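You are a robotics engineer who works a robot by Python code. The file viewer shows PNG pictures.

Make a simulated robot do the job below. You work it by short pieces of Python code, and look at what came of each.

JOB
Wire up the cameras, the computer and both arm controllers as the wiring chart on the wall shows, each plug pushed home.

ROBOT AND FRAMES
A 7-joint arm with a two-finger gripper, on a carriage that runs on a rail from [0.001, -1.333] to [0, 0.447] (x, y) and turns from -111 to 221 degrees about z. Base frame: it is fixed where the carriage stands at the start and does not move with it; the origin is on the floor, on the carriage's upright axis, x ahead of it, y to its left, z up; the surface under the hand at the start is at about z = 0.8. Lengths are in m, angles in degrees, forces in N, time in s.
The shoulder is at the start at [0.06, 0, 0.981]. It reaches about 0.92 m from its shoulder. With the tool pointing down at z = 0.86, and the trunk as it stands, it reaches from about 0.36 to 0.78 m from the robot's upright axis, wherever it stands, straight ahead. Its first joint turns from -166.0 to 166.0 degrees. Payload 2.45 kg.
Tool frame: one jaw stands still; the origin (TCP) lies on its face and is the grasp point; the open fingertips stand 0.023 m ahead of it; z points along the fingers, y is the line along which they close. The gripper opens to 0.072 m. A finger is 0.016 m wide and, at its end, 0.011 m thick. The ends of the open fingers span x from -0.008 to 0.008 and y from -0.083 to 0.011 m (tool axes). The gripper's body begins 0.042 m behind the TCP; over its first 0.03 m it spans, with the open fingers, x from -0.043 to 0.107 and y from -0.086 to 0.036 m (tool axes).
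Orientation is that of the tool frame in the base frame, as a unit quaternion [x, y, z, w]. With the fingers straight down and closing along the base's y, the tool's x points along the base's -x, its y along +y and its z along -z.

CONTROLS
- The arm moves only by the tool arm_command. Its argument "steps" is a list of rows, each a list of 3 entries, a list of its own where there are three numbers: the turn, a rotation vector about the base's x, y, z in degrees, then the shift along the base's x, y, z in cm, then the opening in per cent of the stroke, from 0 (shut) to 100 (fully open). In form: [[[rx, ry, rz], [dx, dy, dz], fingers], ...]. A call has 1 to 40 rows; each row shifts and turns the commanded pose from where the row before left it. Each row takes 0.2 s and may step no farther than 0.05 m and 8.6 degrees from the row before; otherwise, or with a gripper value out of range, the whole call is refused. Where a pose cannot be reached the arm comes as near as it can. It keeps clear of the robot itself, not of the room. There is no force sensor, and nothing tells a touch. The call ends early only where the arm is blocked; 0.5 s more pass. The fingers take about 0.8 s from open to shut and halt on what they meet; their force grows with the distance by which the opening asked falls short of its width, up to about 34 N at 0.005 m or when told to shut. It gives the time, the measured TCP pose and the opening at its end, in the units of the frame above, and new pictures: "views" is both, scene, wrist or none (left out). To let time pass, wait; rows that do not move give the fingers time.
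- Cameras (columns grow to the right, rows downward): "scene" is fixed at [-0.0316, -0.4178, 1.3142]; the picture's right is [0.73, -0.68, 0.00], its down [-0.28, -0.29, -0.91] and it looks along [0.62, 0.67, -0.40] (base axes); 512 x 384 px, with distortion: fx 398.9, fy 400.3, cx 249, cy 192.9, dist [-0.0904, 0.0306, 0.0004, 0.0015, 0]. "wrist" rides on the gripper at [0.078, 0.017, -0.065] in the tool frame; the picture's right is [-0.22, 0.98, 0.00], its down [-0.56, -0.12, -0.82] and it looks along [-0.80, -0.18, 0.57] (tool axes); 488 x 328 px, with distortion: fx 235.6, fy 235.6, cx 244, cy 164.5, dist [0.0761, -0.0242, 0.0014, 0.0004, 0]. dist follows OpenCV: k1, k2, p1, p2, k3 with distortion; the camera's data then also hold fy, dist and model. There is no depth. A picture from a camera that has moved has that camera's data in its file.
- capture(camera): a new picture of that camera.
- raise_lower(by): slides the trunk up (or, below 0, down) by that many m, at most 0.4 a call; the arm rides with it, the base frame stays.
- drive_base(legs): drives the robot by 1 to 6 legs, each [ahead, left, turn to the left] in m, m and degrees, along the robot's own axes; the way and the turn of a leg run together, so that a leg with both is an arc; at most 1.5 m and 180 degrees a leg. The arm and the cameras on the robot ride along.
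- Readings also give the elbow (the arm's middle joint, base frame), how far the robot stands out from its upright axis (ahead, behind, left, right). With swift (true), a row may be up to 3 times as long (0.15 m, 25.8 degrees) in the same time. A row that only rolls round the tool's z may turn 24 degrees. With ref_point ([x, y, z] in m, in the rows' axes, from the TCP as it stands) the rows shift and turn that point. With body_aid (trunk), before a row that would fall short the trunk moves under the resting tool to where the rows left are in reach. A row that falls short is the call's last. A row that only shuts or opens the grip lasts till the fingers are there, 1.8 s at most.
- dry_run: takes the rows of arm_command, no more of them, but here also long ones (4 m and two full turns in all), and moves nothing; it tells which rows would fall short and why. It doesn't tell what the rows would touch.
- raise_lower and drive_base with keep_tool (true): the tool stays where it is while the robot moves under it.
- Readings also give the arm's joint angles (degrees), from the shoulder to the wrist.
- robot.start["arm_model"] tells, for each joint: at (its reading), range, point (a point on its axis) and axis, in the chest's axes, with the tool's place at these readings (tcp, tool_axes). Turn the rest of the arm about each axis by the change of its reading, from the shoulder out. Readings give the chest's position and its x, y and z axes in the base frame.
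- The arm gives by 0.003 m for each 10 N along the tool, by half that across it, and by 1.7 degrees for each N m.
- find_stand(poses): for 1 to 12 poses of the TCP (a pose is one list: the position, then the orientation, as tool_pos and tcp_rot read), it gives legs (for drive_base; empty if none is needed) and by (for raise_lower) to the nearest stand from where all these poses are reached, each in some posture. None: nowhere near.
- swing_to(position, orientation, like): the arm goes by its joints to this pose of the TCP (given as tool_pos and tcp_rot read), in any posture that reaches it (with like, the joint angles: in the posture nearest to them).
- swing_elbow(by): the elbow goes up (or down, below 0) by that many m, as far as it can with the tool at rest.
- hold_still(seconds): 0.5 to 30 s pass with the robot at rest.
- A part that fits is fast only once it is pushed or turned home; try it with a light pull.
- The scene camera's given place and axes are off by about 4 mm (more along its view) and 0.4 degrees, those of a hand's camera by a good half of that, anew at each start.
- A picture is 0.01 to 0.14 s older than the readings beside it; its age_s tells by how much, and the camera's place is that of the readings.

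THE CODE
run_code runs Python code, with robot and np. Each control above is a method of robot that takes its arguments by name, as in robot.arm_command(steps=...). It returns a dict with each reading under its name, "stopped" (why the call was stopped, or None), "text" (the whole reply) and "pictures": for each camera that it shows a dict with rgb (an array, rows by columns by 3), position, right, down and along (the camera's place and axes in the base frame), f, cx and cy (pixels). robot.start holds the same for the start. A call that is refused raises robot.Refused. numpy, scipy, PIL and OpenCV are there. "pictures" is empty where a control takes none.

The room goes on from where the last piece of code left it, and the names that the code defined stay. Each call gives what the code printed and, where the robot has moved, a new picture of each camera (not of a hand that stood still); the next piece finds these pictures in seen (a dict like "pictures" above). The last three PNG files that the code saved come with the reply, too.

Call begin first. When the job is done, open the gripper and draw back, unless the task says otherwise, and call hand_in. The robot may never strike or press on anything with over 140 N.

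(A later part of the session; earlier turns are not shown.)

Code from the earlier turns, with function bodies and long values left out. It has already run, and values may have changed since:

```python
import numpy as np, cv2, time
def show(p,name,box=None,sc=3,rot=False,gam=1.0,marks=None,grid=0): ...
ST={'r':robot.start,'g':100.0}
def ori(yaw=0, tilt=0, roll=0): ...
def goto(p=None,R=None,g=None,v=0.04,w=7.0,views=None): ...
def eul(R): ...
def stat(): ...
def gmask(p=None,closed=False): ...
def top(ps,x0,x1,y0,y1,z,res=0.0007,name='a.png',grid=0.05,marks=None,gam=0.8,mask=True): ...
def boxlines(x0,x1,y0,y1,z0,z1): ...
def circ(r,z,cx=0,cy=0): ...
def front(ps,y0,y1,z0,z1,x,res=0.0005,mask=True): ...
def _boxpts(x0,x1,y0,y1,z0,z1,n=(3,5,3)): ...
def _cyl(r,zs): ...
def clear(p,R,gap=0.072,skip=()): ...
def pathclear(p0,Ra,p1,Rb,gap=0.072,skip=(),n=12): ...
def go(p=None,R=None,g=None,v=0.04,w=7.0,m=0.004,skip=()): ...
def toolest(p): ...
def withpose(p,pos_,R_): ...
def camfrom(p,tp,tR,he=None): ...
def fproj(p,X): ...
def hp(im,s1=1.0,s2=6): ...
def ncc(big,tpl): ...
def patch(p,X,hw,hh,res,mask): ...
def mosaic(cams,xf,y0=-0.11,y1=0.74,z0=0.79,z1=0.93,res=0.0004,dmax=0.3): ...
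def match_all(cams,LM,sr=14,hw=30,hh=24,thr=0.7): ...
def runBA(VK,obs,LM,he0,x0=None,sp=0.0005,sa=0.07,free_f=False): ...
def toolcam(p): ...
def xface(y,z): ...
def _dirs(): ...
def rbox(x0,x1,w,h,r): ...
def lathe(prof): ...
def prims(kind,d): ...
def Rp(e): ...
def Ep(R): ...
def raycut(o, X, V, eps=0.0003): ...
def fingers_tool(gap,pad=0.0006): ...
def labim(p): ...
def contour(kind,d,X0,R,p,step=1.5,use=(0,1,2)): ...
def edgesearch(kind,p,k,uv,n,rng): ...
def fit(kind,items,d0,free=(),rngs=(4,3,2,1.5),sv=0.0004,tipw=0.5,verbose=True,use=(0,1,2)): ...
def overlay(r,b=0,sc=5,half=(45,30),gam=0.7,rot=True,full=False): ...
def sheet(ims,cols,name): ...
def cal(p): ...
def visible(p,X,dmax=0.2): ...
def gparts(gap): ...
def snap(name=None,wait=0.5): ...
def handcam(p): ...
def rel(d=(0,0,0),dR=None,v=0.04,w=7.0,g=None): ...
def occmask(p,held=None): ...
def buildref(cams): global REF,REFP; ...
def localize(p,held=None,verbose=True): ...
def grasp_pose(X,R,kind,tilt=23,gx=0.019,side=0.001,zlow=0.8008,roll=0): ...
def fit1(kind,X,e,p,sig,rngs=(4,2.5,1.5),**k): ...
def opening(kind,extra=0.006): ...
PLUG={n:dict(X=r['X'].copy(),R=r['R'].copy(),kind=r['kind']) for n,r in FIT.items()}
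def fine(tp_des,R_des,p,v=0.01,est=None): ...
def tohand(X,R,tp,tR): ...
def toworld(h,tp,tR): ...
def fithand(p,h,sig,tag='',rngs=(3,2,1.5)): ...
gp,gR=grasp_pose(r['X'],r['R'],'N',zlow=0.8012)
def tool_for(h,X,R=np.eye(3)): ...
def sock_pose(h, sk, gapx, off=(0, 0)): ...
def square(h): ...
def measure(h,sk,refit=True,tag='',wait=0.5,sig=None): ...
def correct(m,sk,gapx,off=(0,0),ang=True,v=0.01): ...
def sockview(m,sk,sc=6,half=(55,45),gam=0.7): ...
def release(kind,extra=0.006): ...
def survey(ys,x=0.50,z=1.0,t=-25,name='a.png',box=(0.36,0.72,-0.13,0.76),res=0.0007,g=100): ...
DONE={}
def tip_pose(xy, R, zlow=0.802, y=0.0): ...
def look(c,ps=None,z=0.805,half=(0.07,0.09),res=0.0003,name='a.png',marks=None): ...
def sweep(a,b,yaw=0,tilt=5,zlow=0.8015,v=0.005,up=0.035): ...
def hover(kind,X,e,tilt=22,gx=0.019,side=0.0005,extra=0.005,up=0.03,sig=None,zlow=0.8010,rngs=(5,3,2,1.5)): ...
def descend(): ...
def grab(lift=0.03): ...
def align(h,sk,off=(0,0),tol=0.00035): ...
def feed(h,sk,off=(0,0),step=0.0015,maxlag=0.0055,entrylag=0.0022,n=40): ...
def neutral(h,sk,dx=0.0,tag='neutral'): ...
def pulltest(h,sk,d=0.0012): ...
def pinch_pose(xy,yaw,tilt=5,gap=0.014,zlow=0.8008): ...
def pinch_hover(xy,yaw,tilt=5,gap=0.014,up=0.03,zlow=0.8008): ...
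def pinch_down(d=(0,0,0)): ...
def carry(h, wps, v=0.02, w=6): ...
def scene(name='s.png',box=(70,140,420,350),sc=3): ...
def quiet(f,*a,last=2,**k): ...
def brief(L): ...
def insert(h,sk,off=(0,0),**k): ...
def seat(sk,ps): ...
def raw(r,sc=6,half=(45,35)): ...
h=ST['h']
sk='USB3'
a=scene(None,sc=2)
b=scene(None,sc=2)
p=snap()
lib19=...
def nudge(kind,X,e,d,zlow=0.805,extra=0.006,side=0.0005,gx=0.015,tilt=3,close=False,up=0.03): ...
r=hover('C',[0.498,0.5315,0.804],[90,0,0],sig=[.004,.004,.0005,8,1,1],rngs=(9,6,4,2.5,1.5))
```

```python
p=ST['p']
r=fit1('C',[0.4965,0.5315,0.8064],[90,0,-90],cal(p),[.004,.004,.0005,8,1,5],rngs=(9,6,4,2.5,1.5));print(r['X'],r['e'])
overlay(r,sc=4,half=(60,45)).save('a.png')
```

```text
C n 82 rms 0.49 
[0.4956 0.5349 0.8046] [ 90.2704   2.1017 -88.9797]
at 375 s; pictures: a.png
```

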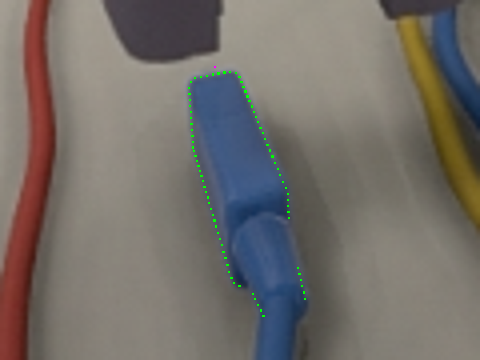

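```python
R=ori(90,3);c=np.array([0.4956,0.518])
pp=np.array([c[0]-0.0039-0.0005,c[1],0.8035+0.023])
go(pp+[0,0,0.02],R,g=0.015/0.00072);p=snap();fine(pp,R,p,v=0.005);goto(g=0);print(ST['r']['finger_gap'])
rel([-0.009,0.005,0],v=0.003);goto(g=0.016/0.00072);rel([-0.001,0,0.0065],v=0.003);goto(g=0.032/0.00072)
p=snap();a=show(p,None,box=(150,40,330,160),sc=3,rot=True,gam=0.7)
rel([0.012,0,0],v=0.002);rel([0,0,0.03],v=0.01)
gp,gR=grasp_pose(np.array([0.497,0.538,0.804]),Rp([90,0,0]),'C',22);go(gp+[0,0,0.03],gR,g=opening('C',0.005));p=snap()
b=show(p,None,box=(150,0,330,120),sc=3,rot=True,gam=0.7);sheet([a,b],2,'a.png')
```

```text
0.0004
STOPPED: stopped in row 4: the arm was blocked; the commanded pose is now the measured one
time: 379.5
tool_pos: [0.4858, 0.5195, 0.8325]
tcp_rot: [-0.704, 0.71, 0.014, 0.019]
finger_gap: 0.0
joint angles: [-34.2, 38.8, -10.5, 111.9, 9.1, 34.3, -87.7]
elbow: [0.2988, 0.4516, 1.2717]
joints allow a turn about the tool's z of: [360.0, -140.0]
trunk travel left (down, up): [-0.464, 0.126]
robot x, y, heading: [-0.0002, 0.2993, -0.0]
stands out: [0.565, 0.228, 0.358, 1.843]
chest position: [0.0003, 0.3, 0.9805]
chest axes: [[1.0, 0.0017, 0.0001], [-0.0017, 1.0, 0.0], [-0.0001, 0.0, 1.0]]
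stopped in row 4: the arm was blocked; the commanded pose is now the measured one
Traceback (most recent call last):
  File "code55", line 5, in <module>
    rel([-0.009,0.005,0],v=0.003);goto(g=0.016/0.00072);rel([-0.001,0,0.0065],v=0.003);goto(g=0.032/0.00072)
    ~~~^^^^^^^^^^^^^^^^^^^^^^^^^^
RuntimeError: move stopped
at 379 s; pictures: scene, wrist
```

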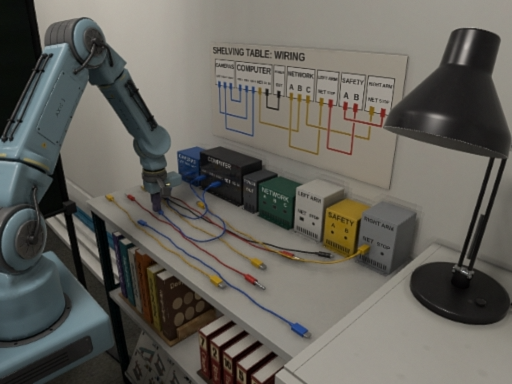

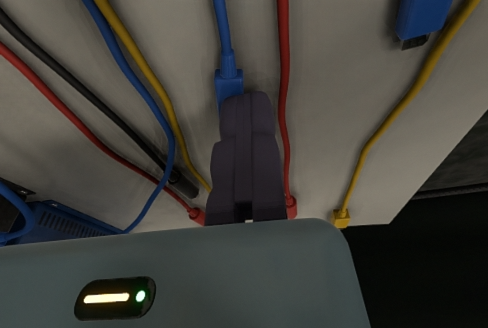

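```python
rel([0,0,0.03],v=0.008)
gp,gR=grasp_pose(np.array([0.497,0.535,0.804]),Rp([90,0,0]),'C',22);go(gp+[0,0,0.033],gR,g=opening('C',0.005));p=snap(wait=1.0);stat()
r=fit1('C',[0.497,0.533,0.804],[90,0,0],cal(p),[.004,.004,.0005,8,1,1],rngs=(9,6,4,2.5,1.5));print(r['X'],r['e'])
overlay(r,sc=4,half=(80,55)).save('a.png')
```

```text
t 382.7 cmd [0.4895 0.5075 0.8581] y/t/r [90. 22.  0.] dev [ 2.   0.2 -0.1] [-0.2  0.1  0.1] gap 0.0182 q [-8.9, 35.6, 11.9, 116.2, 26.1, 29.9, -109.6] chest [0.3   0.981]
C n 101 rms 0.70 
[0.4981 0.5324 0.8037] [70.3071  0.2511  0.2138]
at 383 s; pictures: scene, wrist, a.png
```

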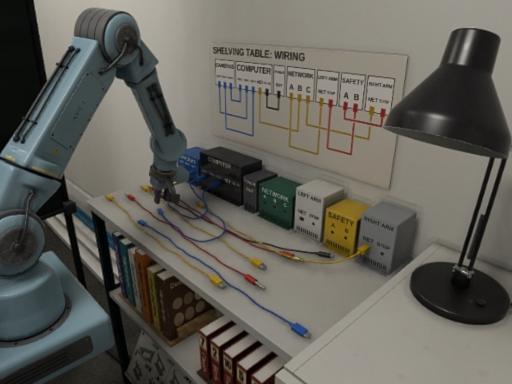

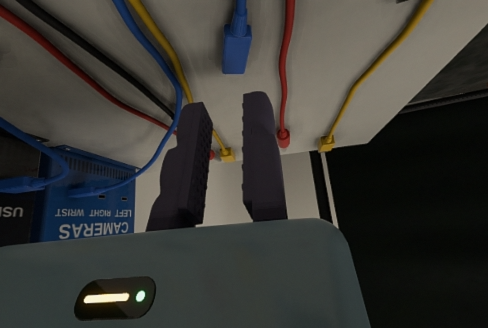

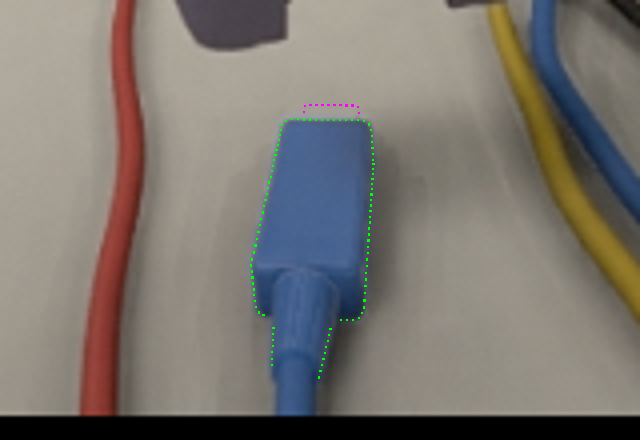

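```python
r=hover('C',r['X'],r['e'],side=0.0)
assert abs(r['dx'][:2]).max()<2.5
h1=descend()
sheet([overlay(q,sc=4,half=(55,45)) for q in (r,h1)],2,'a.png')
```

```text
C n 104 rms 0.49 
  plug [0.4982 0.5333 0.8038] [70.6  0.6  0.1] dx [ 0.9  0.2  0.1  0.3  0.4 -0.1] clear (0.0353, 'cam', 'shelf')
  down err [-0.4 -1.2  0.3]
  hand open X [ 18.17  -6.83 -30.51] e [  0.7  -21.11   0.44] dx [-0.26 -0.5   0.12  0.47  0.07  0.01] gap 0.0182
at 387 s; pictures: scene, wrist, a.png
```

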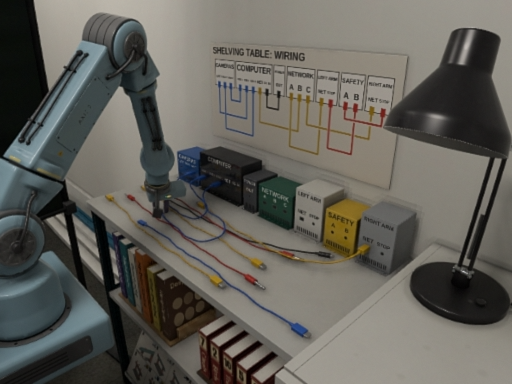

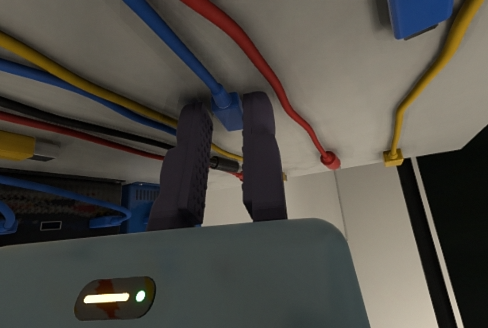

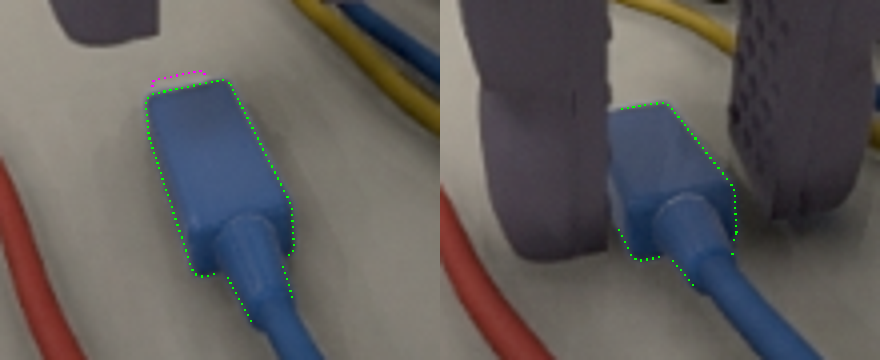

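```python
h2,h3=grab(0.04);h=ST['h'];sk='RIGHT';assert 0.0105<ST['p']['gap']<0.013
carry(h,[(0.51,0.60,0.88,65),(0.58,0.71,0.88,35),(0.65,0.69,0.87,0),(0.668,0.662,0.85,0)],v=0.015)
ok=insert(h,sk)
sheet([ST['ia'],scene(None,sc=2,box=(100,140,330,320))],2,'a.png')
```

```text
hand closed X [ 18.25  -5.08 -30.38] e [  0.01 -21.13   0.  ] dx [ 0.03 -0.13  0.15  0.01 -0.02  0.  ] gap 0.0116
  hand lifted X [ 18.29  -5.37 -30.26] e [ -0.06 -20.78  -0.02] dx [-0.01 -0.29  0.12 -0.06  0.35  0.  ] gap 0.0116
a gap 9.63 tip x -2.63 y -0.45 z -0.20 | ang [-0.1  0.4  0.1] | inhand [-0.1  0.   0.1  0.7] | lag [-1.33 -0.54 -1.24] n 14
f gap -1.01 tip x 8.01 y -0.23 z -0.36 | ang [-0.4 -0.6  0.1] | inhand [-0.1 -0.1  0.   0.4] | lag [-5.38 -0.13 -1.06] n 13
f g7.91(0.27,-0.13)L0.5 f g6.58(0.35,-0.14)L0.7 f g5.38(0.49,-0.25)L0.9 f g4.82(0.50,-0.31)L1.8 f g4.21(0.41,-0.26)L2.7 f g2.96(0.37,-0.04)L3.0 f g2.27(-0.03,-0.18)L3.7 f g-0.61(-0.12,-0.29)L2.4 f g-0.90(-0.17,-0.34)L3.5 f g-1.01(-0.23,-0.36)L4.8
=> home
neutral gap -1.00 tip x 8.00 y -0.17 z -0.28 | ang [-0.2 -0.   0.1] | inhand [-0.1  0.   0.   0.5] | lag [-1.1  -0.02 -1.55] n 13
ne g-1.03(-0.17,-0.30)L0.3 pu g-1.07(-0.16,-0.28)L-1.0 pr g-0.97(-0.20,-0.33)L2.1 ne g-1.00(-0.17,-0.28)L0.5
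pull ok True
at 418 s; pictures: scene, wrist, a.png
```

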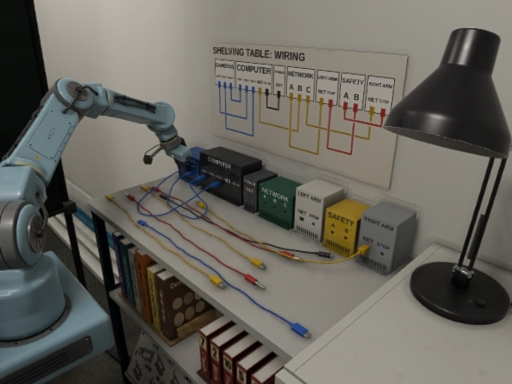

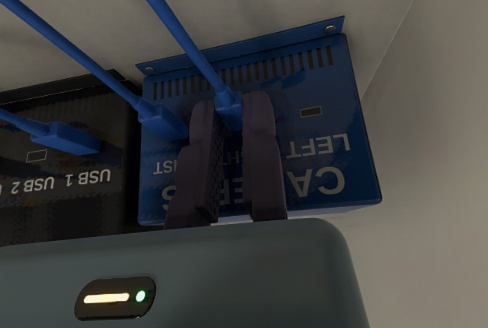

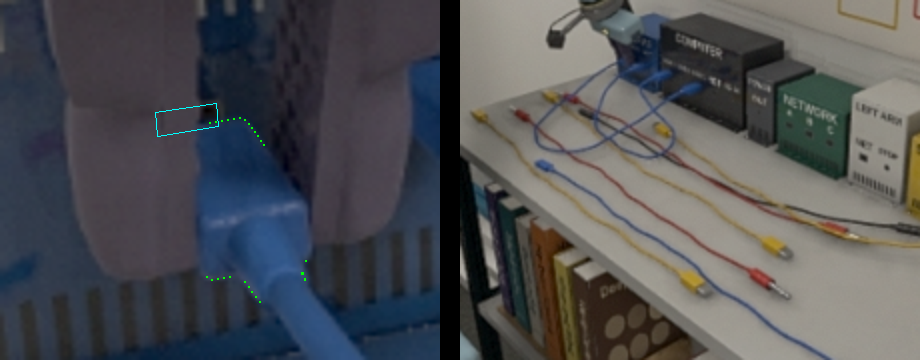

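```python
release('C');DONE[sk]='B2C'
go([0.55,0.62,0.98],ori(0,-15),g=100)
survey([0.62,0.48,0.34],x=0.44,res=0.0007,box=(0.36,0.72,0.25,0.76),name='b.png')
P_=PLUG['B3A']
r=hover('A',P_['X'],Ep(P_['R']));stat()
assert abs(r['dx'][:2]).max()<3.5
h1=descend();h2,h3=grab(0.04);h=ST['h']
sheet([overlay(q,sc=3,half=(55,45)) for q in (r,h1,h3)],3,'a.png')
```

```text
A n 108 rms 0.55 
  plug [ 0.4195 -0.0894  0.805 ] [-90.1   0.2  -0.7] dx [ 3.1  0.2  0.7 -0.2  0.4  0.3] clear (0.0353, 'cam', 'shelf')
t 432.5 cmd [ 0.4277 -0.0588  0.8553] y/t/r [-89.9  22.    0. ] dev [-1.3  0.8 -0.6] [ 0.1 -0.4  0.4] gap 0.0207 q [-0.5, 51.8, -56.9, 113.8, 51.9, 32.8, -9.7] chest [0.3   0.981]
  down err [ 1.  -0.4 -0.5]
  hand open X [ 16.47  -8.82 -29.23] e [ -0.07 -21.8   -0.69] dx [-0.75  0.11 -0.79  0.04  0.14  0.04] gap 0.0207
  hand closed X [ 16.12  -6.62 -29.35] e [  0.01 -21.01   0.01] dx [-0.28 -0.12 -0.24  0.01  0.8   0.01] gap 0.0146
  hand lifted X [ 16.22  -6.45 -29.41] e [ -0.07 -21.75   0.  ] dx [ 0.12  0.17 -0.02 -0.06 -0.75  0.03] gap 0.0146
at 439 s; pictures: scene, wrist, b.png, a.png
```

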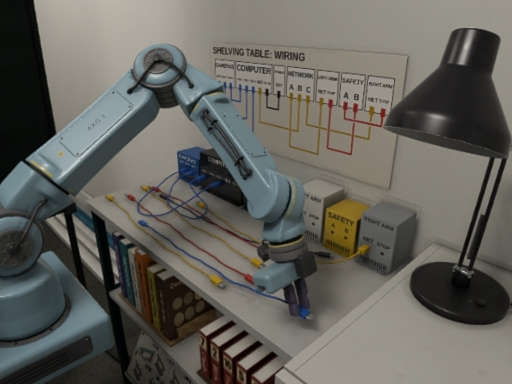

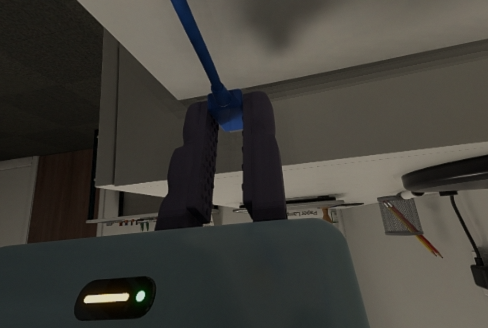

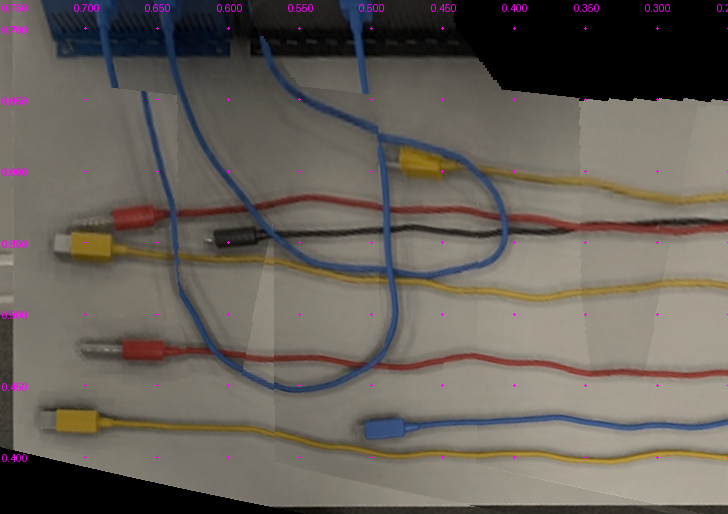

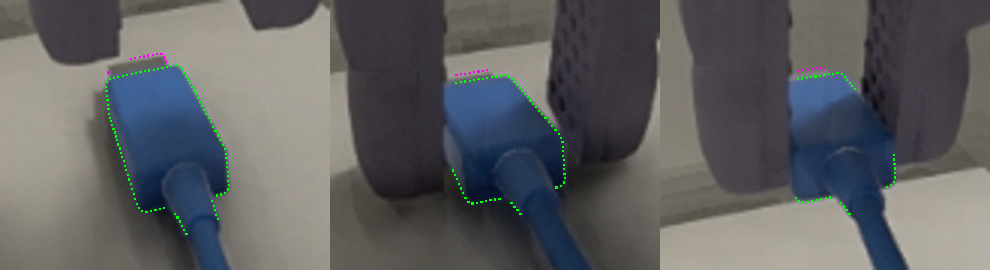

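```python
sk='USB2'
carry(h,[(0.43,-0.03,0.92,-90),(0.53,0.08,0.96,-50),(0.61,0.22,0.97,-10),(0.64,0.36,0.96,0),(0.655,0.527,0.93,0),(0.668,0.527,0.89,0)])
carry(h,[(0.675,0.527,0.85,0)],v=0.008)
ok=insert(h,sk)
sheet([ST['ia'],scene(None,sc=2,box=(100,140,330,320))],2,'a.png')
```

```text
a gap 10.58 tip x -1.58 y -0.31 z -0.02 | ang [-0.1 -0.2  0.3] | inhand [-0.1 -0.2 -0.   0.4] | lag [ 0.84  0.28 -0.09] n 16
f gap -0.04 tip x 9.04 y -0.00 z -0.13 | ang [-0.3 -0.7  0.3] | inhand [-0.2 -0.2 -0.1  0.3] | lag [-3.36  0.38  0.02] n 15
f g9.18(-0.23,0.11)L-0.0 f g8.21(0.07,0.06)L0.5 f g7.26(-0.04,0.10)L1.0 f g6.04(0.03,0.08)L1.2 f g5.38(0.09,0.05)L2.0 f g5.03(0.08,0.02)L3.2 f g4.29(0.10,-0.03)L3.8 f g1.48(0.04,-0.08)L2.6 f g0.13(0.03,-0.10)L2.8 f g-0.04(-0.00,-0.13)L4.1
=> home
neutral gap -0.07 tip x 9.07 y -0.02 z -0.05 | ang [-0.2 -0.4  0.3] | inhand [-0.2 -0.2 -0.   0.4] | lag [ 0.2   0.53 -0.26] n 16
ne g-0.03(0.03,-0.07)L0.1 pu g-0.04(0.02,-0.06)L-1.0 pr g-0.07(-0.01,-0.11)L2.0 ne g-0.07(-0.02,-0.05)L0.5
pull ok True
at 470 s; pictures: scene, wrist, a.png
```

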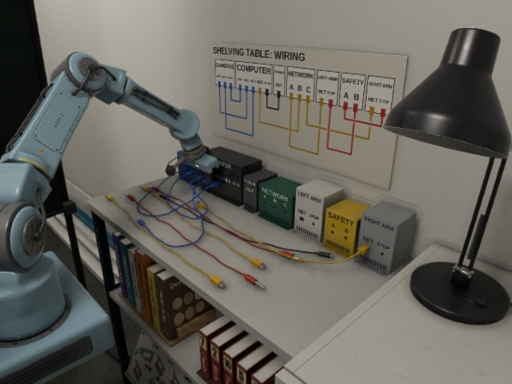

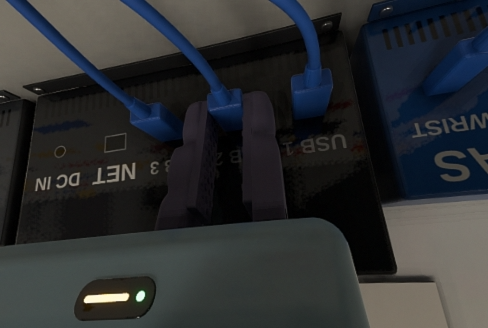

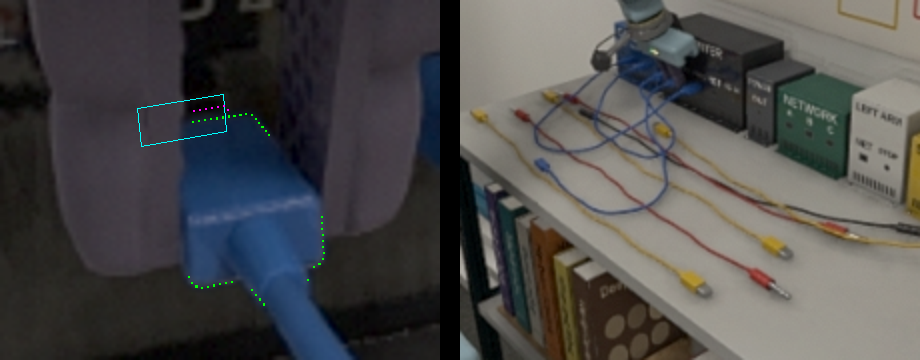

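```python
release('A',0.005);DONE[sk]='B3A'
go([0.52,0.46,0.94],ori(0,-25),g=60);go([0.425,0.44,0.89],ori(0,-28));p=snap();stat()
look((0.43,0.49),half=(0.06,0.09));
```

```text
t 476.1 cmd [0.425 0.44  0.89 ] y/t/r [ -0. -28.   0.] dev [ 0.5  0.4 -2.6] [0.3 0.2 0.2] gap 0.0427 q [-43.7, 39.5, -36.7, 111.8, 5.4, 80.8, -33.7] chest [0.3   0.981]
at 476 s; pictures: scene, wrist, a.png
```

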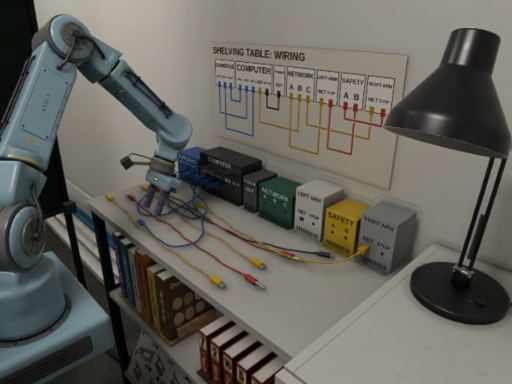

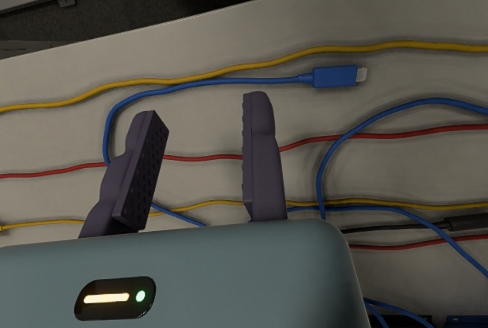

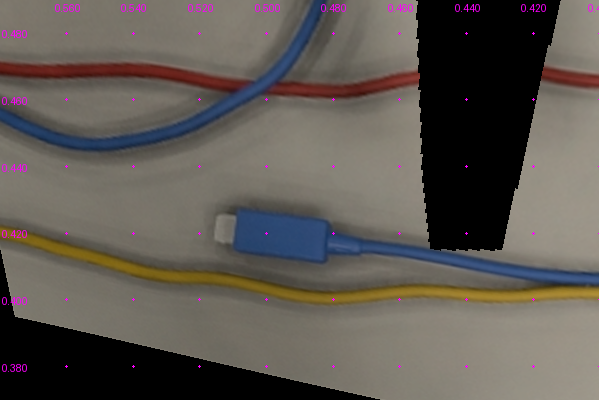

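```python
r0=fit1('C',[0.4215,0.509,0.804],[83,0,0],cal(p),[.004,.004,.0005,6,1,1]);print(r0['X'],r0['e'])
sweep((0.4145,0.533),(0.384,0.522),tilt=3,zlow=0.8008)
r=hover('C',r0['X'],r0['e'],side=0.0)
overlay(r,sc=4,half=(80,55)).save('a.png')
```

```text
C n 113 rms 0.36 
[0.4212 0.5092 0.8038] [82.328   0.0414 -0.3735]
C n 104 rms 0.54 
  plug [0.42   0.5104 0.8036] [82.7  0.3 -0.5] dx [ 1.   1.4 -0.2  0.4  0.3 -0.2] clear (0.0353, 'cam', 'shelf')
at 488 s; pictures: scene, wrist, a.png
```

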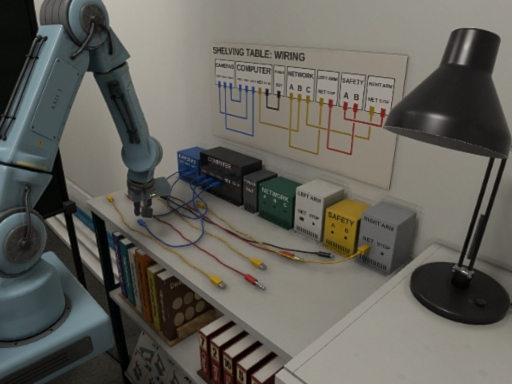

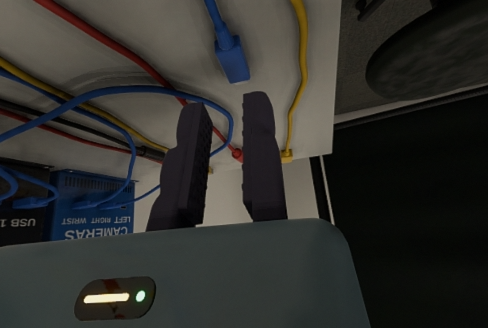

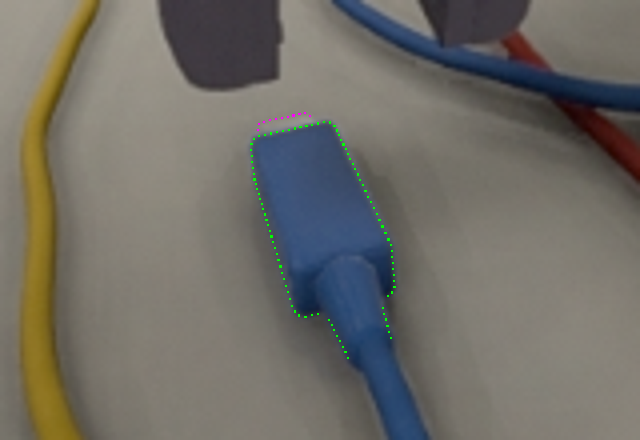

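```python
h1=descend();assert abs(h1['dx'][:3]).max()<2
h2,h3=grab(0.04);h=ST['h'];sk='LEFT';assert 0.0105<ST['p']['gap']<0.013
carry(h,[(0.46,0.60,0.89,65),(0.57,0.71,0.89,30),(0.65,0.705,0.87,0),(0.668,0.70,0.85,0)],v=0.015)
ok=insert(h,sk)
sheet([ST['ia'],scene(None,sc=2,box=(100,140,330,320))],2,'a.png')
```

```text
down err [0.2 0.1 0.4]
  hand open X [ 17.56  -6.4  -30.73] e [  0.47 -21.82  -0.43] dx [ 0.08 -0.06  0.03  0.37 -0.02  0.02] gap 0.0181
  hand closed X [ 17.59  -5.19 -30.68] e [  0.07 -21.79   0.02] dx [ 0.01  0.06  0.06  0.07  0.03 -0.01] gap 0.0119
  hand lifted X [ 17.61  -5.15 -30.63] e [  0.05 -21.79   0.01] dx [ 0.01  0.04  0.05  0.05 -0.   -0.01] gap 0.0119
a gap 8.94 tip x -1.94 y -0.20 z -0.30 | ang [-0.1  0.3  0.2] | inhand [-0.1 -0.1  0.1  0.6] | lag [-0.07  0.37 -0.89] n 8
f gap -0.47 tip x 7.47 y -0.18 z -0.21 | ang [-0.3 -0.4  0.2] | inhand [-0.1 -0.1  0.   0.6] | lag [-3.83  0.42 -0.49] n 9
f g7.49(-0.09,-0.03)L0.0 f g6.57(0.06,-0.06)L0.5 f g5.06(0.20,-0.28)L0.6 f g4.96(0.31,-0.22)L1.9 f g3.87(0.28,-0.15)L2.3 f g2.54(-0.05,-0.11)L2.4 f g0.51(-0.03,-0.17)L1.9 f g-0.22(-0.06,-0.20)L2.6 f g-0.47(-0.18,-0.21)L3.8
=> home
neutral gap -0.46 tip x 7.46 y -0.08 z -0.12 | ang [-0.1  0.2  0.3] | inhand [-0.1 -0.   0.   0.6] | lag [-0.76  0.31 -0.94] n 9
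ne g-0.53(-0.15,-0.12)L0.2 pu g-0.54(-0.16,-0.13)L-1.0 pr g-0.65(-0.22,-0.20)L2.0 ne g-0.46(-0.08,-0.12)L0.7
pull ok True
at 520 s; pictures: scene, wrist, a.png
```

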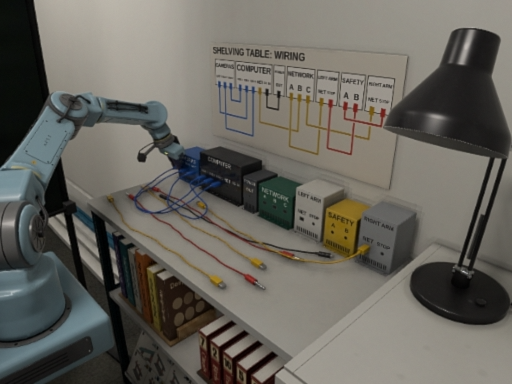

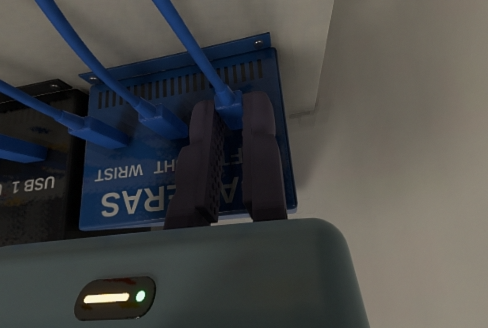

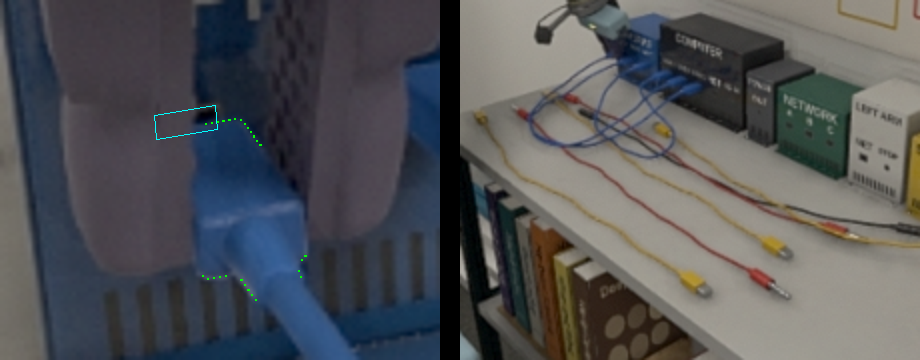

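```python
rel([0.005,0,0],v=0.002);m=measure(h,sk,tag='firm');m=neutral(h,sk,0.0004)
release('C');DONE[sk]='B3C'
lib20=r'''
def insert(h,sk,off=(0,0),**k):
    m=quiet(align,h,sk,off,last=1);ST['ia']=sockview(m,sk,sc=4)
    r=quiet(feed,h,sk,off,last=1,**k);brief(ST['out']);print('=>',r)
    if r=='home': return finish(h,sk)
    return False
def finish(h,sk):
    g=ST['m']['gapx'];rel([0.0015,0,0]);m=measure(h,sk,tag='firm')
    if g-m['gapx']>0.0003: print('still moving');return False
    ok=quiet(pulltest,h,sk,last=0+1);brief(ST['out']);print('pull ok',ok);return ok
'''
open('lib20.py','w').write(lib20); exec(lib20)
go([0.55,0.62,0.98],ori(0,-15),g=100)
survey([0.62,0.47,0.32,0.16,0.0],x=0.45,res=0.0007);
```

```text
firm gap -0.53 tip x 7.53 y -0.14 z -0.25 | ang [-0.6 -0.6  0.1] | inhand [-0.1 -0.1  0.   0.6] | lag [-5.3   0.7  -0.56] n 9
neutral gap -0.52 tip x 7.52 y -0.18 z -0.14 | ang [-0.2  0.1  0.2] | inhand [-0.1 -0.1  0.   0.6] | lag [-0.74  0.09 -1.16] n 9
at 534 s; pictures: scene, wrist, a.png
```

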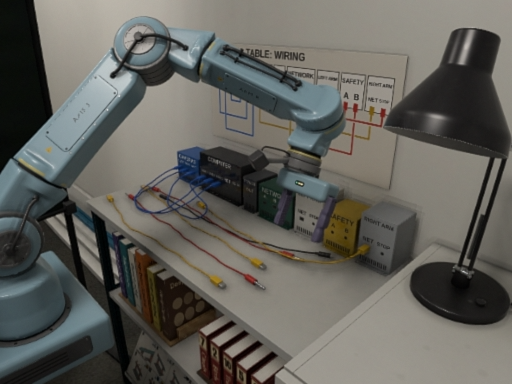

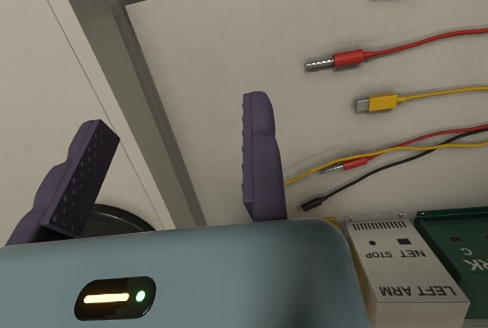

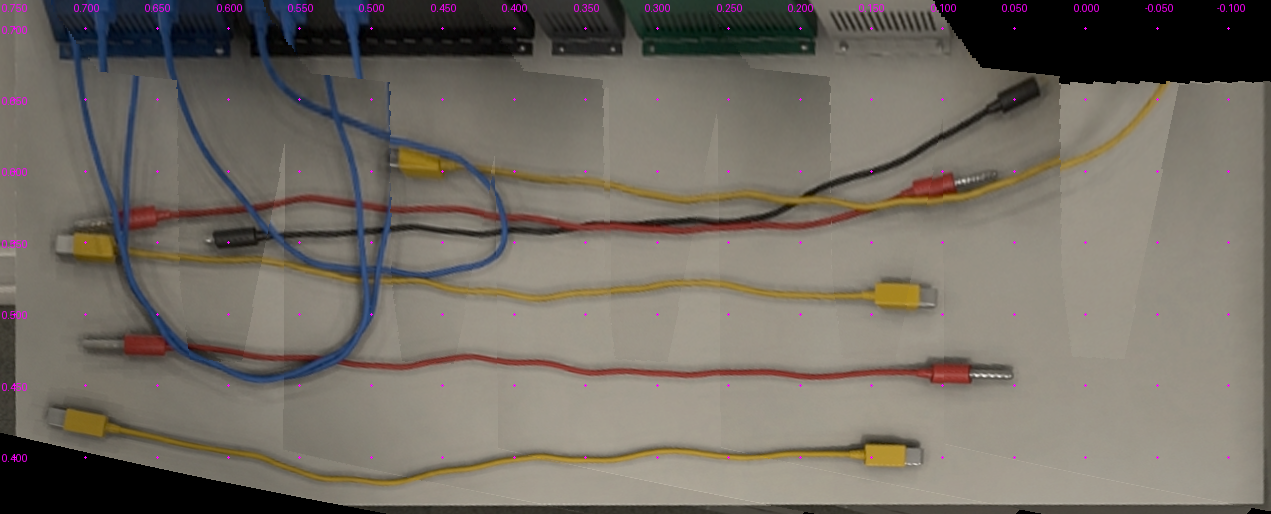

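```python
p=pinch_hover((0.5945,0.362),-95,tilt=8,gap=0.012)
look((0.585,0.36),half=(0.04,0.06),marks=[np.array([0.5945,0.362])],z=0.802);
```

```text
at 540 s; pictures: scene, wrist, a.png
```

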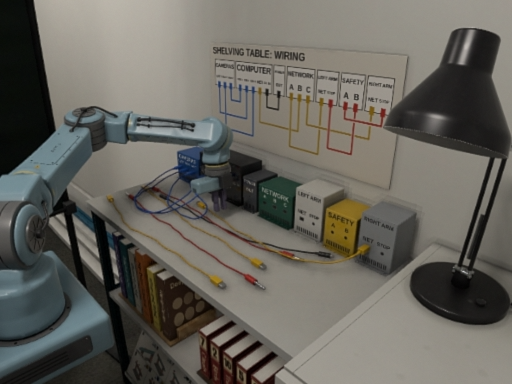

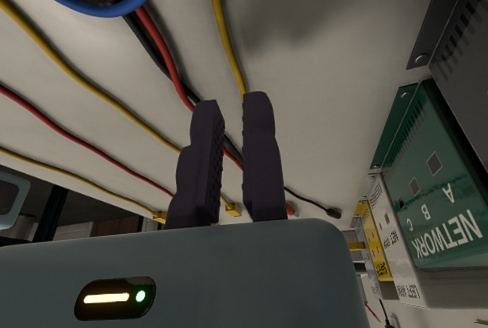

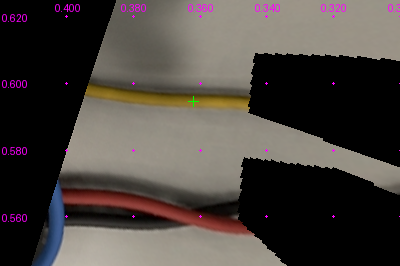

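```python
p=pinch_down((0.001,0,0))
c0=ST['cp'].copy()
go(c0+[-0.003,-0.03,0.012],ori(-98,8),v=0.006,m=-0.001);go(c0+[-0.012,-0.095,0.02],ori(-103,8),v=0.008)
a=scene(None,sc=2,box=(120,150,400,320))
go(c0+[-0.02,-0.10,0.07],ori(-103,8),v=0.01);go(c0+[-0.062,-0.10,0.07],ori(-95,8),v=0.008)
b=scene(None,sc=2,box=(120,150,400,320));sheet([a,b],2,'a.png')
```

```text
pinch gap 0.0026
at 549 s; pictures: scene, wrist, a.png
```

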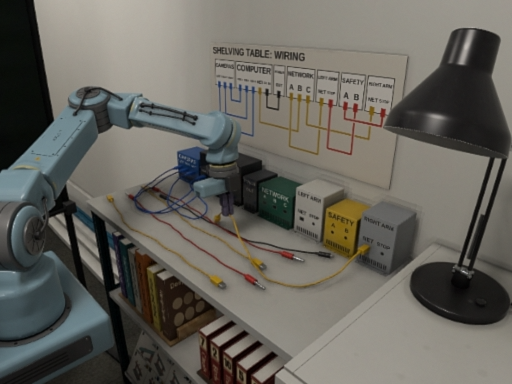

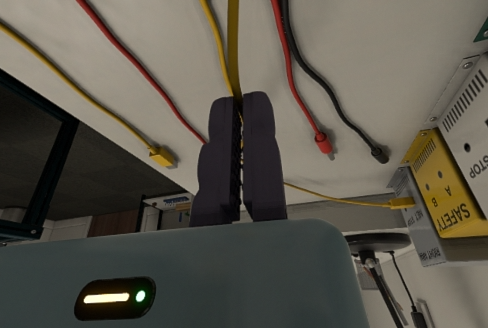

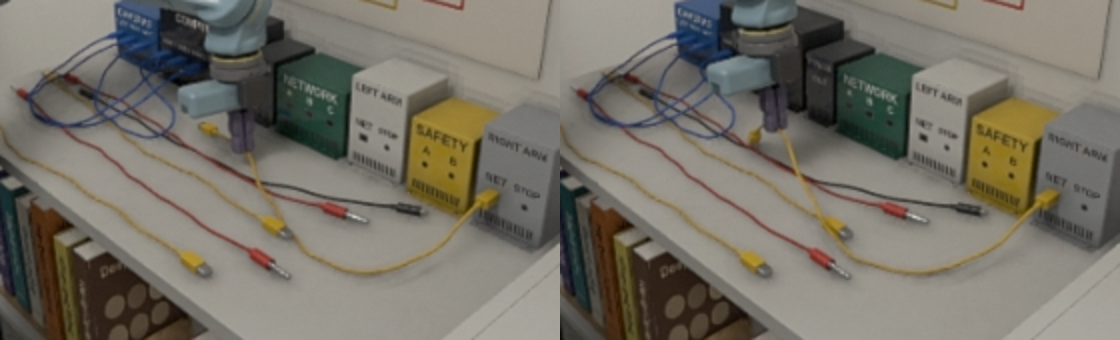

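```python
go(c0+[-0.058,-0.095,0.04],ori(-90,8),v=0.008);go(c0+[-0.056,-0.092,0.006],ori(-90,8),v=0.006)
goto(g=17);rel([0.003,0,0]);rel([0,0,0.05],v=0.012)
go([0.52,0.3,0.97],ori(0,-20),g=100)
survey([0.33,0.16,0.02],x=0.48,z=0.95,res=0.0006,box=(0.40,0.70,-0.10,0.48));
```

```text
at 562 s; pictures: scene, wrist, a.png
```

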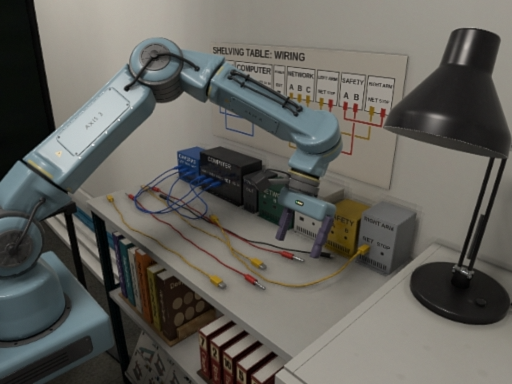

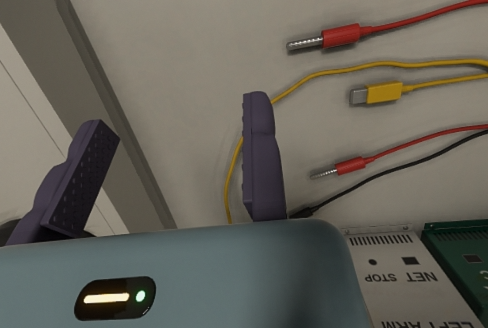

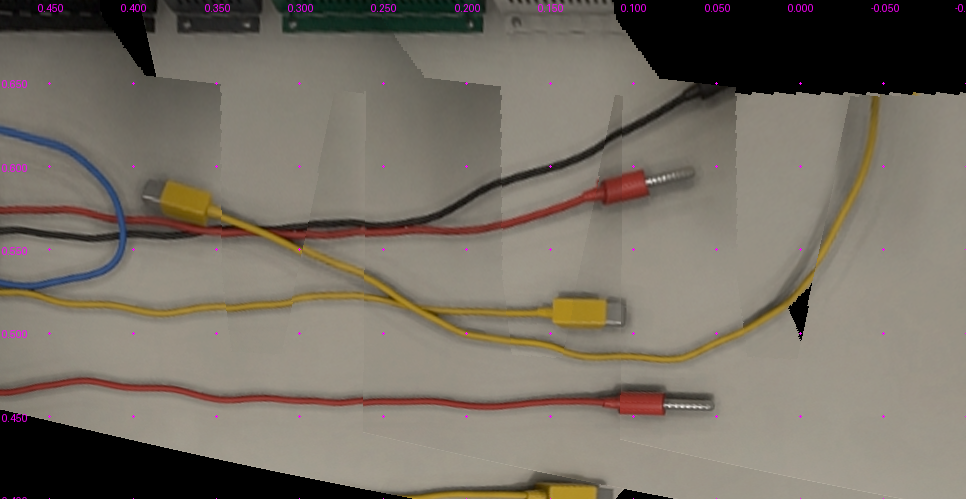

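```python
r=hover('N',[0.581,0.381,0.806],[76,0,0],tilt=10,gx=0.013,zlow=0.8052,sig=[.004,.004,.001,8,4,6],rngs=(9,6,4,2.5,1.5))
overlay(r,sc=4,half=(80,55)).save('a.png')
```

```text
N n 131 rms 0.44 
  plug [0.579  0.3823 0.8066] [71.4 -3.6  7. ] dx [ 0.8  2.2  0.6 -4.6 -3.6  7. ] clear (0.0397, 'body', 'pow')
at 566 s; pictures: scene, wrist, a.png
```

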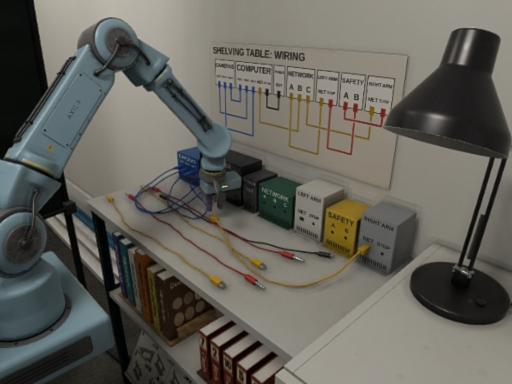

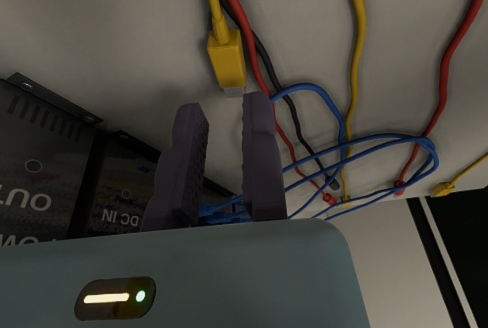

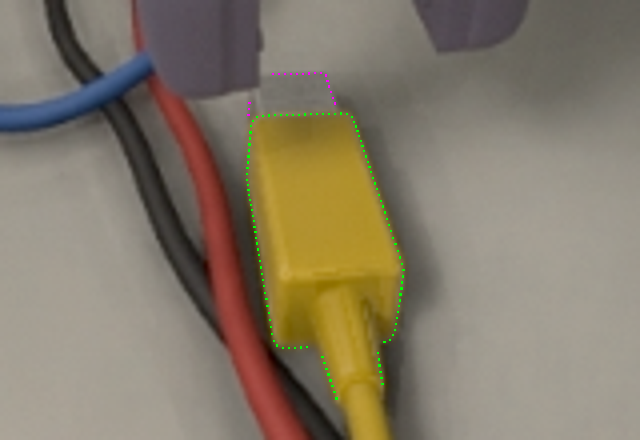

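```python
gp,gR=grasp_pose(r['X'],Rp([r['e'][0],0,0]),'N',5,0.012,0.001,0.8068)
fine(gp,gR,ST['p'],v=0.006);goto(g=0);p=snap();print(p['gap'])
assert 0.012<p['gap']<0.0155
c0=ST['cp'].copy();rel([0,0,0.03],v=0.008);p=snap()
a=show(p,None,box=(170,50,300,160),sc=3,rot=True,gam=0.7)
R=ori(90,5);tgt=np.array([0.486-0.0058,0.375,c0[2]])
go(tgt+[0,0,0.03],R,v=0.012);go(tgt+[0,0,0.0],R,v=0.006,m=0);p=snap()
b=show(p,None,box=(170,50,300,160),sc=3,rot=True,gam=0.7)
goto(g=opening('N'));rel([-0.002,0,0]);rel([0,0,0.04],v=0.012)
sheet([a,b,scene(None,sc=2,box=(120,150,400,320))],3,'a.png')
```

```text
0.0138
at 578 s; pictures: scene, wrist, a.png
```

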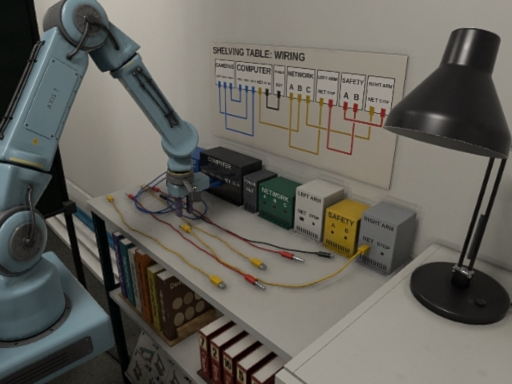

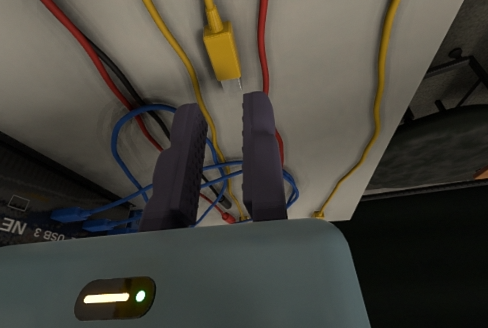

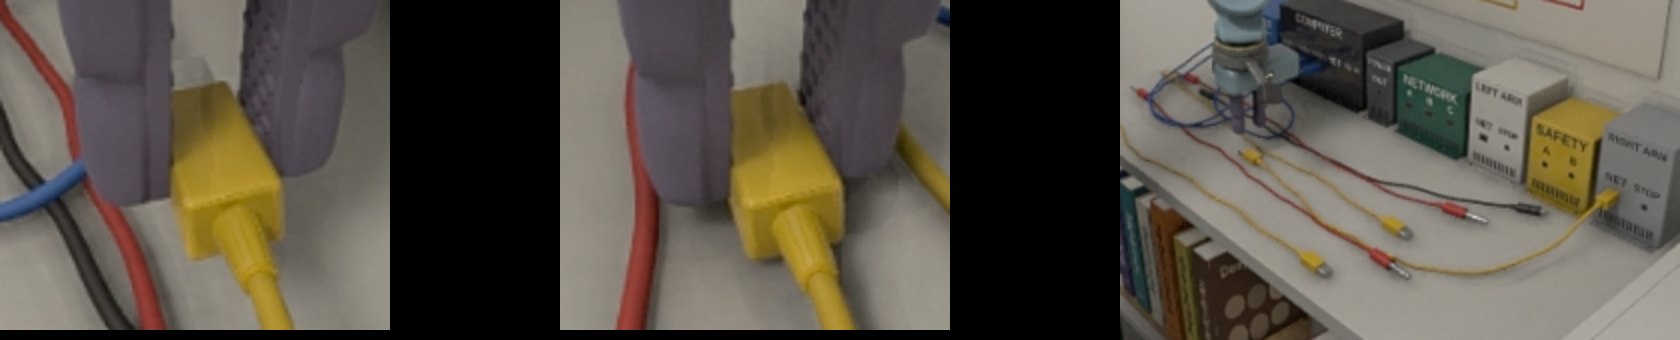

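```python
JS=[.003,.003,.0005,4,1,0.01]
r=hover('J',[0.5904,0.0917,0.8066],[-77.5,0,0],sig=JS,zlow=0.8006)
assert abs(r['dx'][:2]).max()<3.5
h1=descend();h2,h3=grab(0.03);h=ST['h']
sheet([overlay(q,sc=4,half=(45,45)) for q in (r,h1,h3)],3,'a.png')
```

```text
J n 103 rms 0.74 
  plug [0.5896 0.0915 0.8075] [-76.8  -0.   -0. ] dx [ 0.  -0.9  0.9  0.7 -0.  -0. ] clear (0.0349, 'cam', 'shelf')
  down err [-0.1 -0.4  0.1]
  hand open X [ 17.    -6.36 -26.3 ] e [  0.19 -21.87  -0.16] dx [-0.24  0.7  -0.68  0.12  0.04  0.  ] gap 0.0177
  hand closed X [ 17.05  -5.44 -26.18] e [  0.03 -21.85   0.01] dx [ 0.01  0.06  0.13  0.02  0.02 -0.  ] gap 0.0123
  hand lifted X [ 17.03  -5.39 -26.09] e [  0.02 -21.85   0.01] dx [-0.05  0.06  0.08  0.02  0.01 -0.  ] gap 0.0123
at 591 s; pictures: scene, wrist, a.png
```

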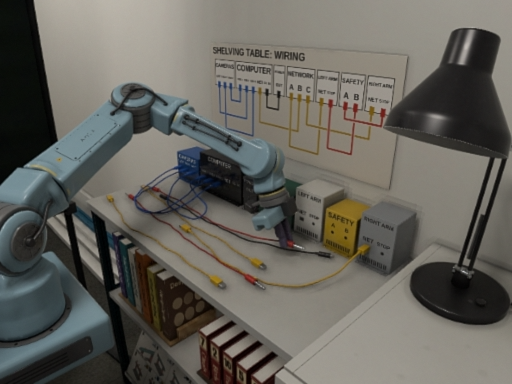

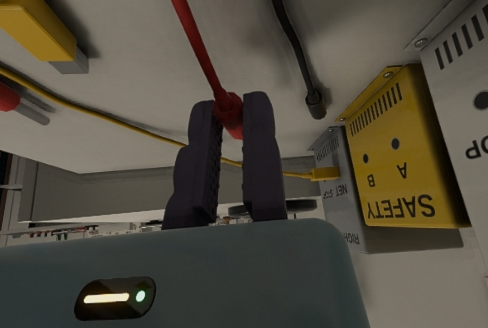

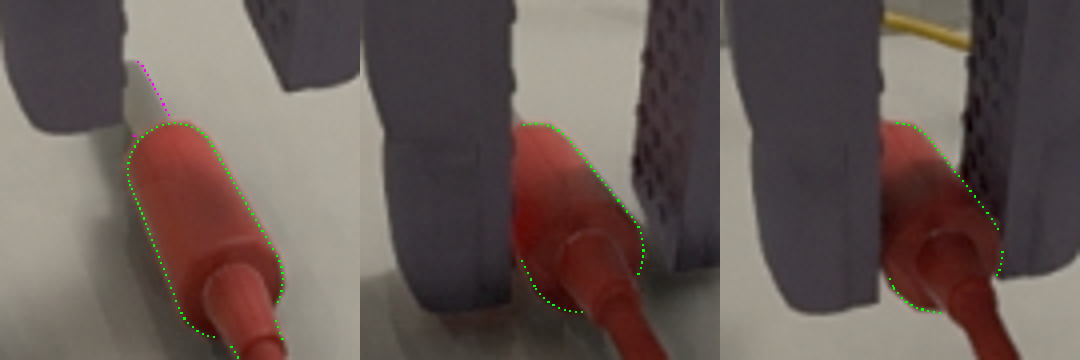

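```python
sk='RSTOP'
tp,tR=sock_pose(h,sk,0.0);print(clear(tp,tR,0.02)[:3])
carry(h,[(0.595,0.03,0.86,-78),(0.60,-0.05,0.875,-70),(0.61,-0.075,0.875,-30),(0.635,-0.074,0.86,0),(0.648,-0.074,0.847,0)],v=0.012,w=5)
HSIG=[.0003,.0005,.0003,0.15,0.3,0.15]
m=quiet(align,h,sk,last=3)
sheet([sockview(m,sk,sc=4),scene(None,sc=2,box=(100,150,420,330))],2,'a.png')
```

```text
[(0.0023, 'motor', 'ra'), (0.0095, 'finger', 'ra'), (0.0156, 'body', 'lampbase')]
a gap 32.41 tip x -2.41 y -0.37 z -0.05 | ang [-0.2 -0.1 -0.1] | inhand [ 0.  -0.1  0.1  0.1] | lag [-0.26  0.55 -0.77] n 13
a gap 31.84 tip x -1.84 y 0.40 z 0.98 | ang [-0.2 -0.1 -0.1] | inhand [-0.  -0.   0.1  0.1] | lag [-0.01  1.09  0.22] n 12
a gap 31.72 tip x -1.72 y 0.41 z -0.19 | ang [-0.2 -0.2 -0.1] | inhand [ 0.  -0.1  0.1  0. ] | lag [ 0.17  1.32 -0.33] n 12
at 606 s; pictures: scene, wrist, a.png
```

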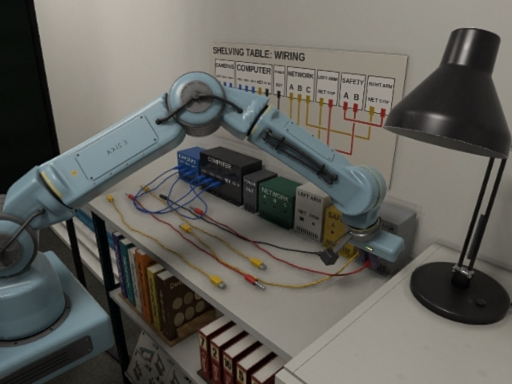

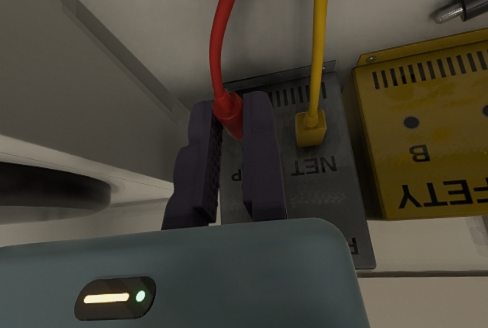

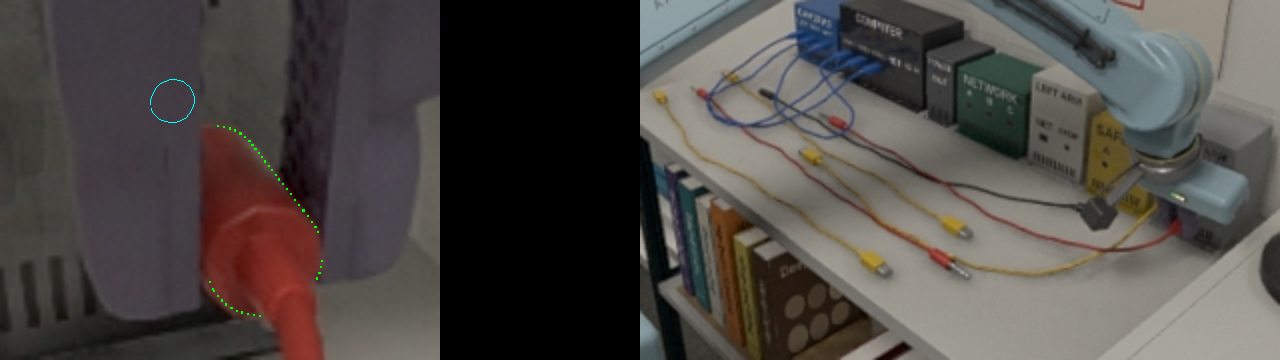

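```python
r_=quiet(feed,h,sk,last=1);brief(ST['out']);print(r_)
if r_=='home': ok=finish(h,sk)
```

```text
f gap 0.19 tip x 29.81 y 0.54 z 0.38 | ang [ 0.1 -0.2 -0. ] | inhand [-0.  -0.   0.1  0. ] | lag [-4.3   0.87 -0.25] n 7
f g30.42(-0.49,0.36)L0.2 f g28.29(0.33,0.30)L-0.4 f g26.92(0.38,0.28)L-0.3 f g25.52(0.46,0.28)L-0.1 f g22.73(0.60,0.19)L0.1 f g19.45(0.66,0.36)L-0.1 f g17.52(0.61,0.40)L0.9 f g14.17(0.65,0.42)L0.7 f g11.85(0.66,0.43)L1.2 f g11.05(0.59,0.42)L3.4 f g7.17(0.63,0.43)L2.5 f g4.80(0.60,0.40)L3.1 f g3.95(0.53,0.45)L3.8 f g1.82(0.62,0.41)L3.2 f g0.22(0.57,0.38)L3.1 f g0.19(0.54,0.38)L4.5
home
firm gap 0.18 tip x 29.82 y 0.52 z 0.31 | ang [ 0.1 -0.3  0.1] | inhand [-0.  -0.   0.1  0. ] | lag [-5.76  0.83 -0.21] n 7
neutral gap 0.17 tip x 29.83 y 0.55 z 0.37 | ang [ 0.1 -0.   0. ] | inhand [-0.  -0.1  0.1  0.1] | lag [-0.24  0.95 -0.6 ] n 7
ne g0.04(0.64,0.38)L0.0 pu g0.33(0.52,0.47)L-0.9 pr g0.14(0.57,0.33)L2.0 ne g0.17(0.55,0.37)L0.4
pull ok True
at 627 s; pictures: scene, wrist
```

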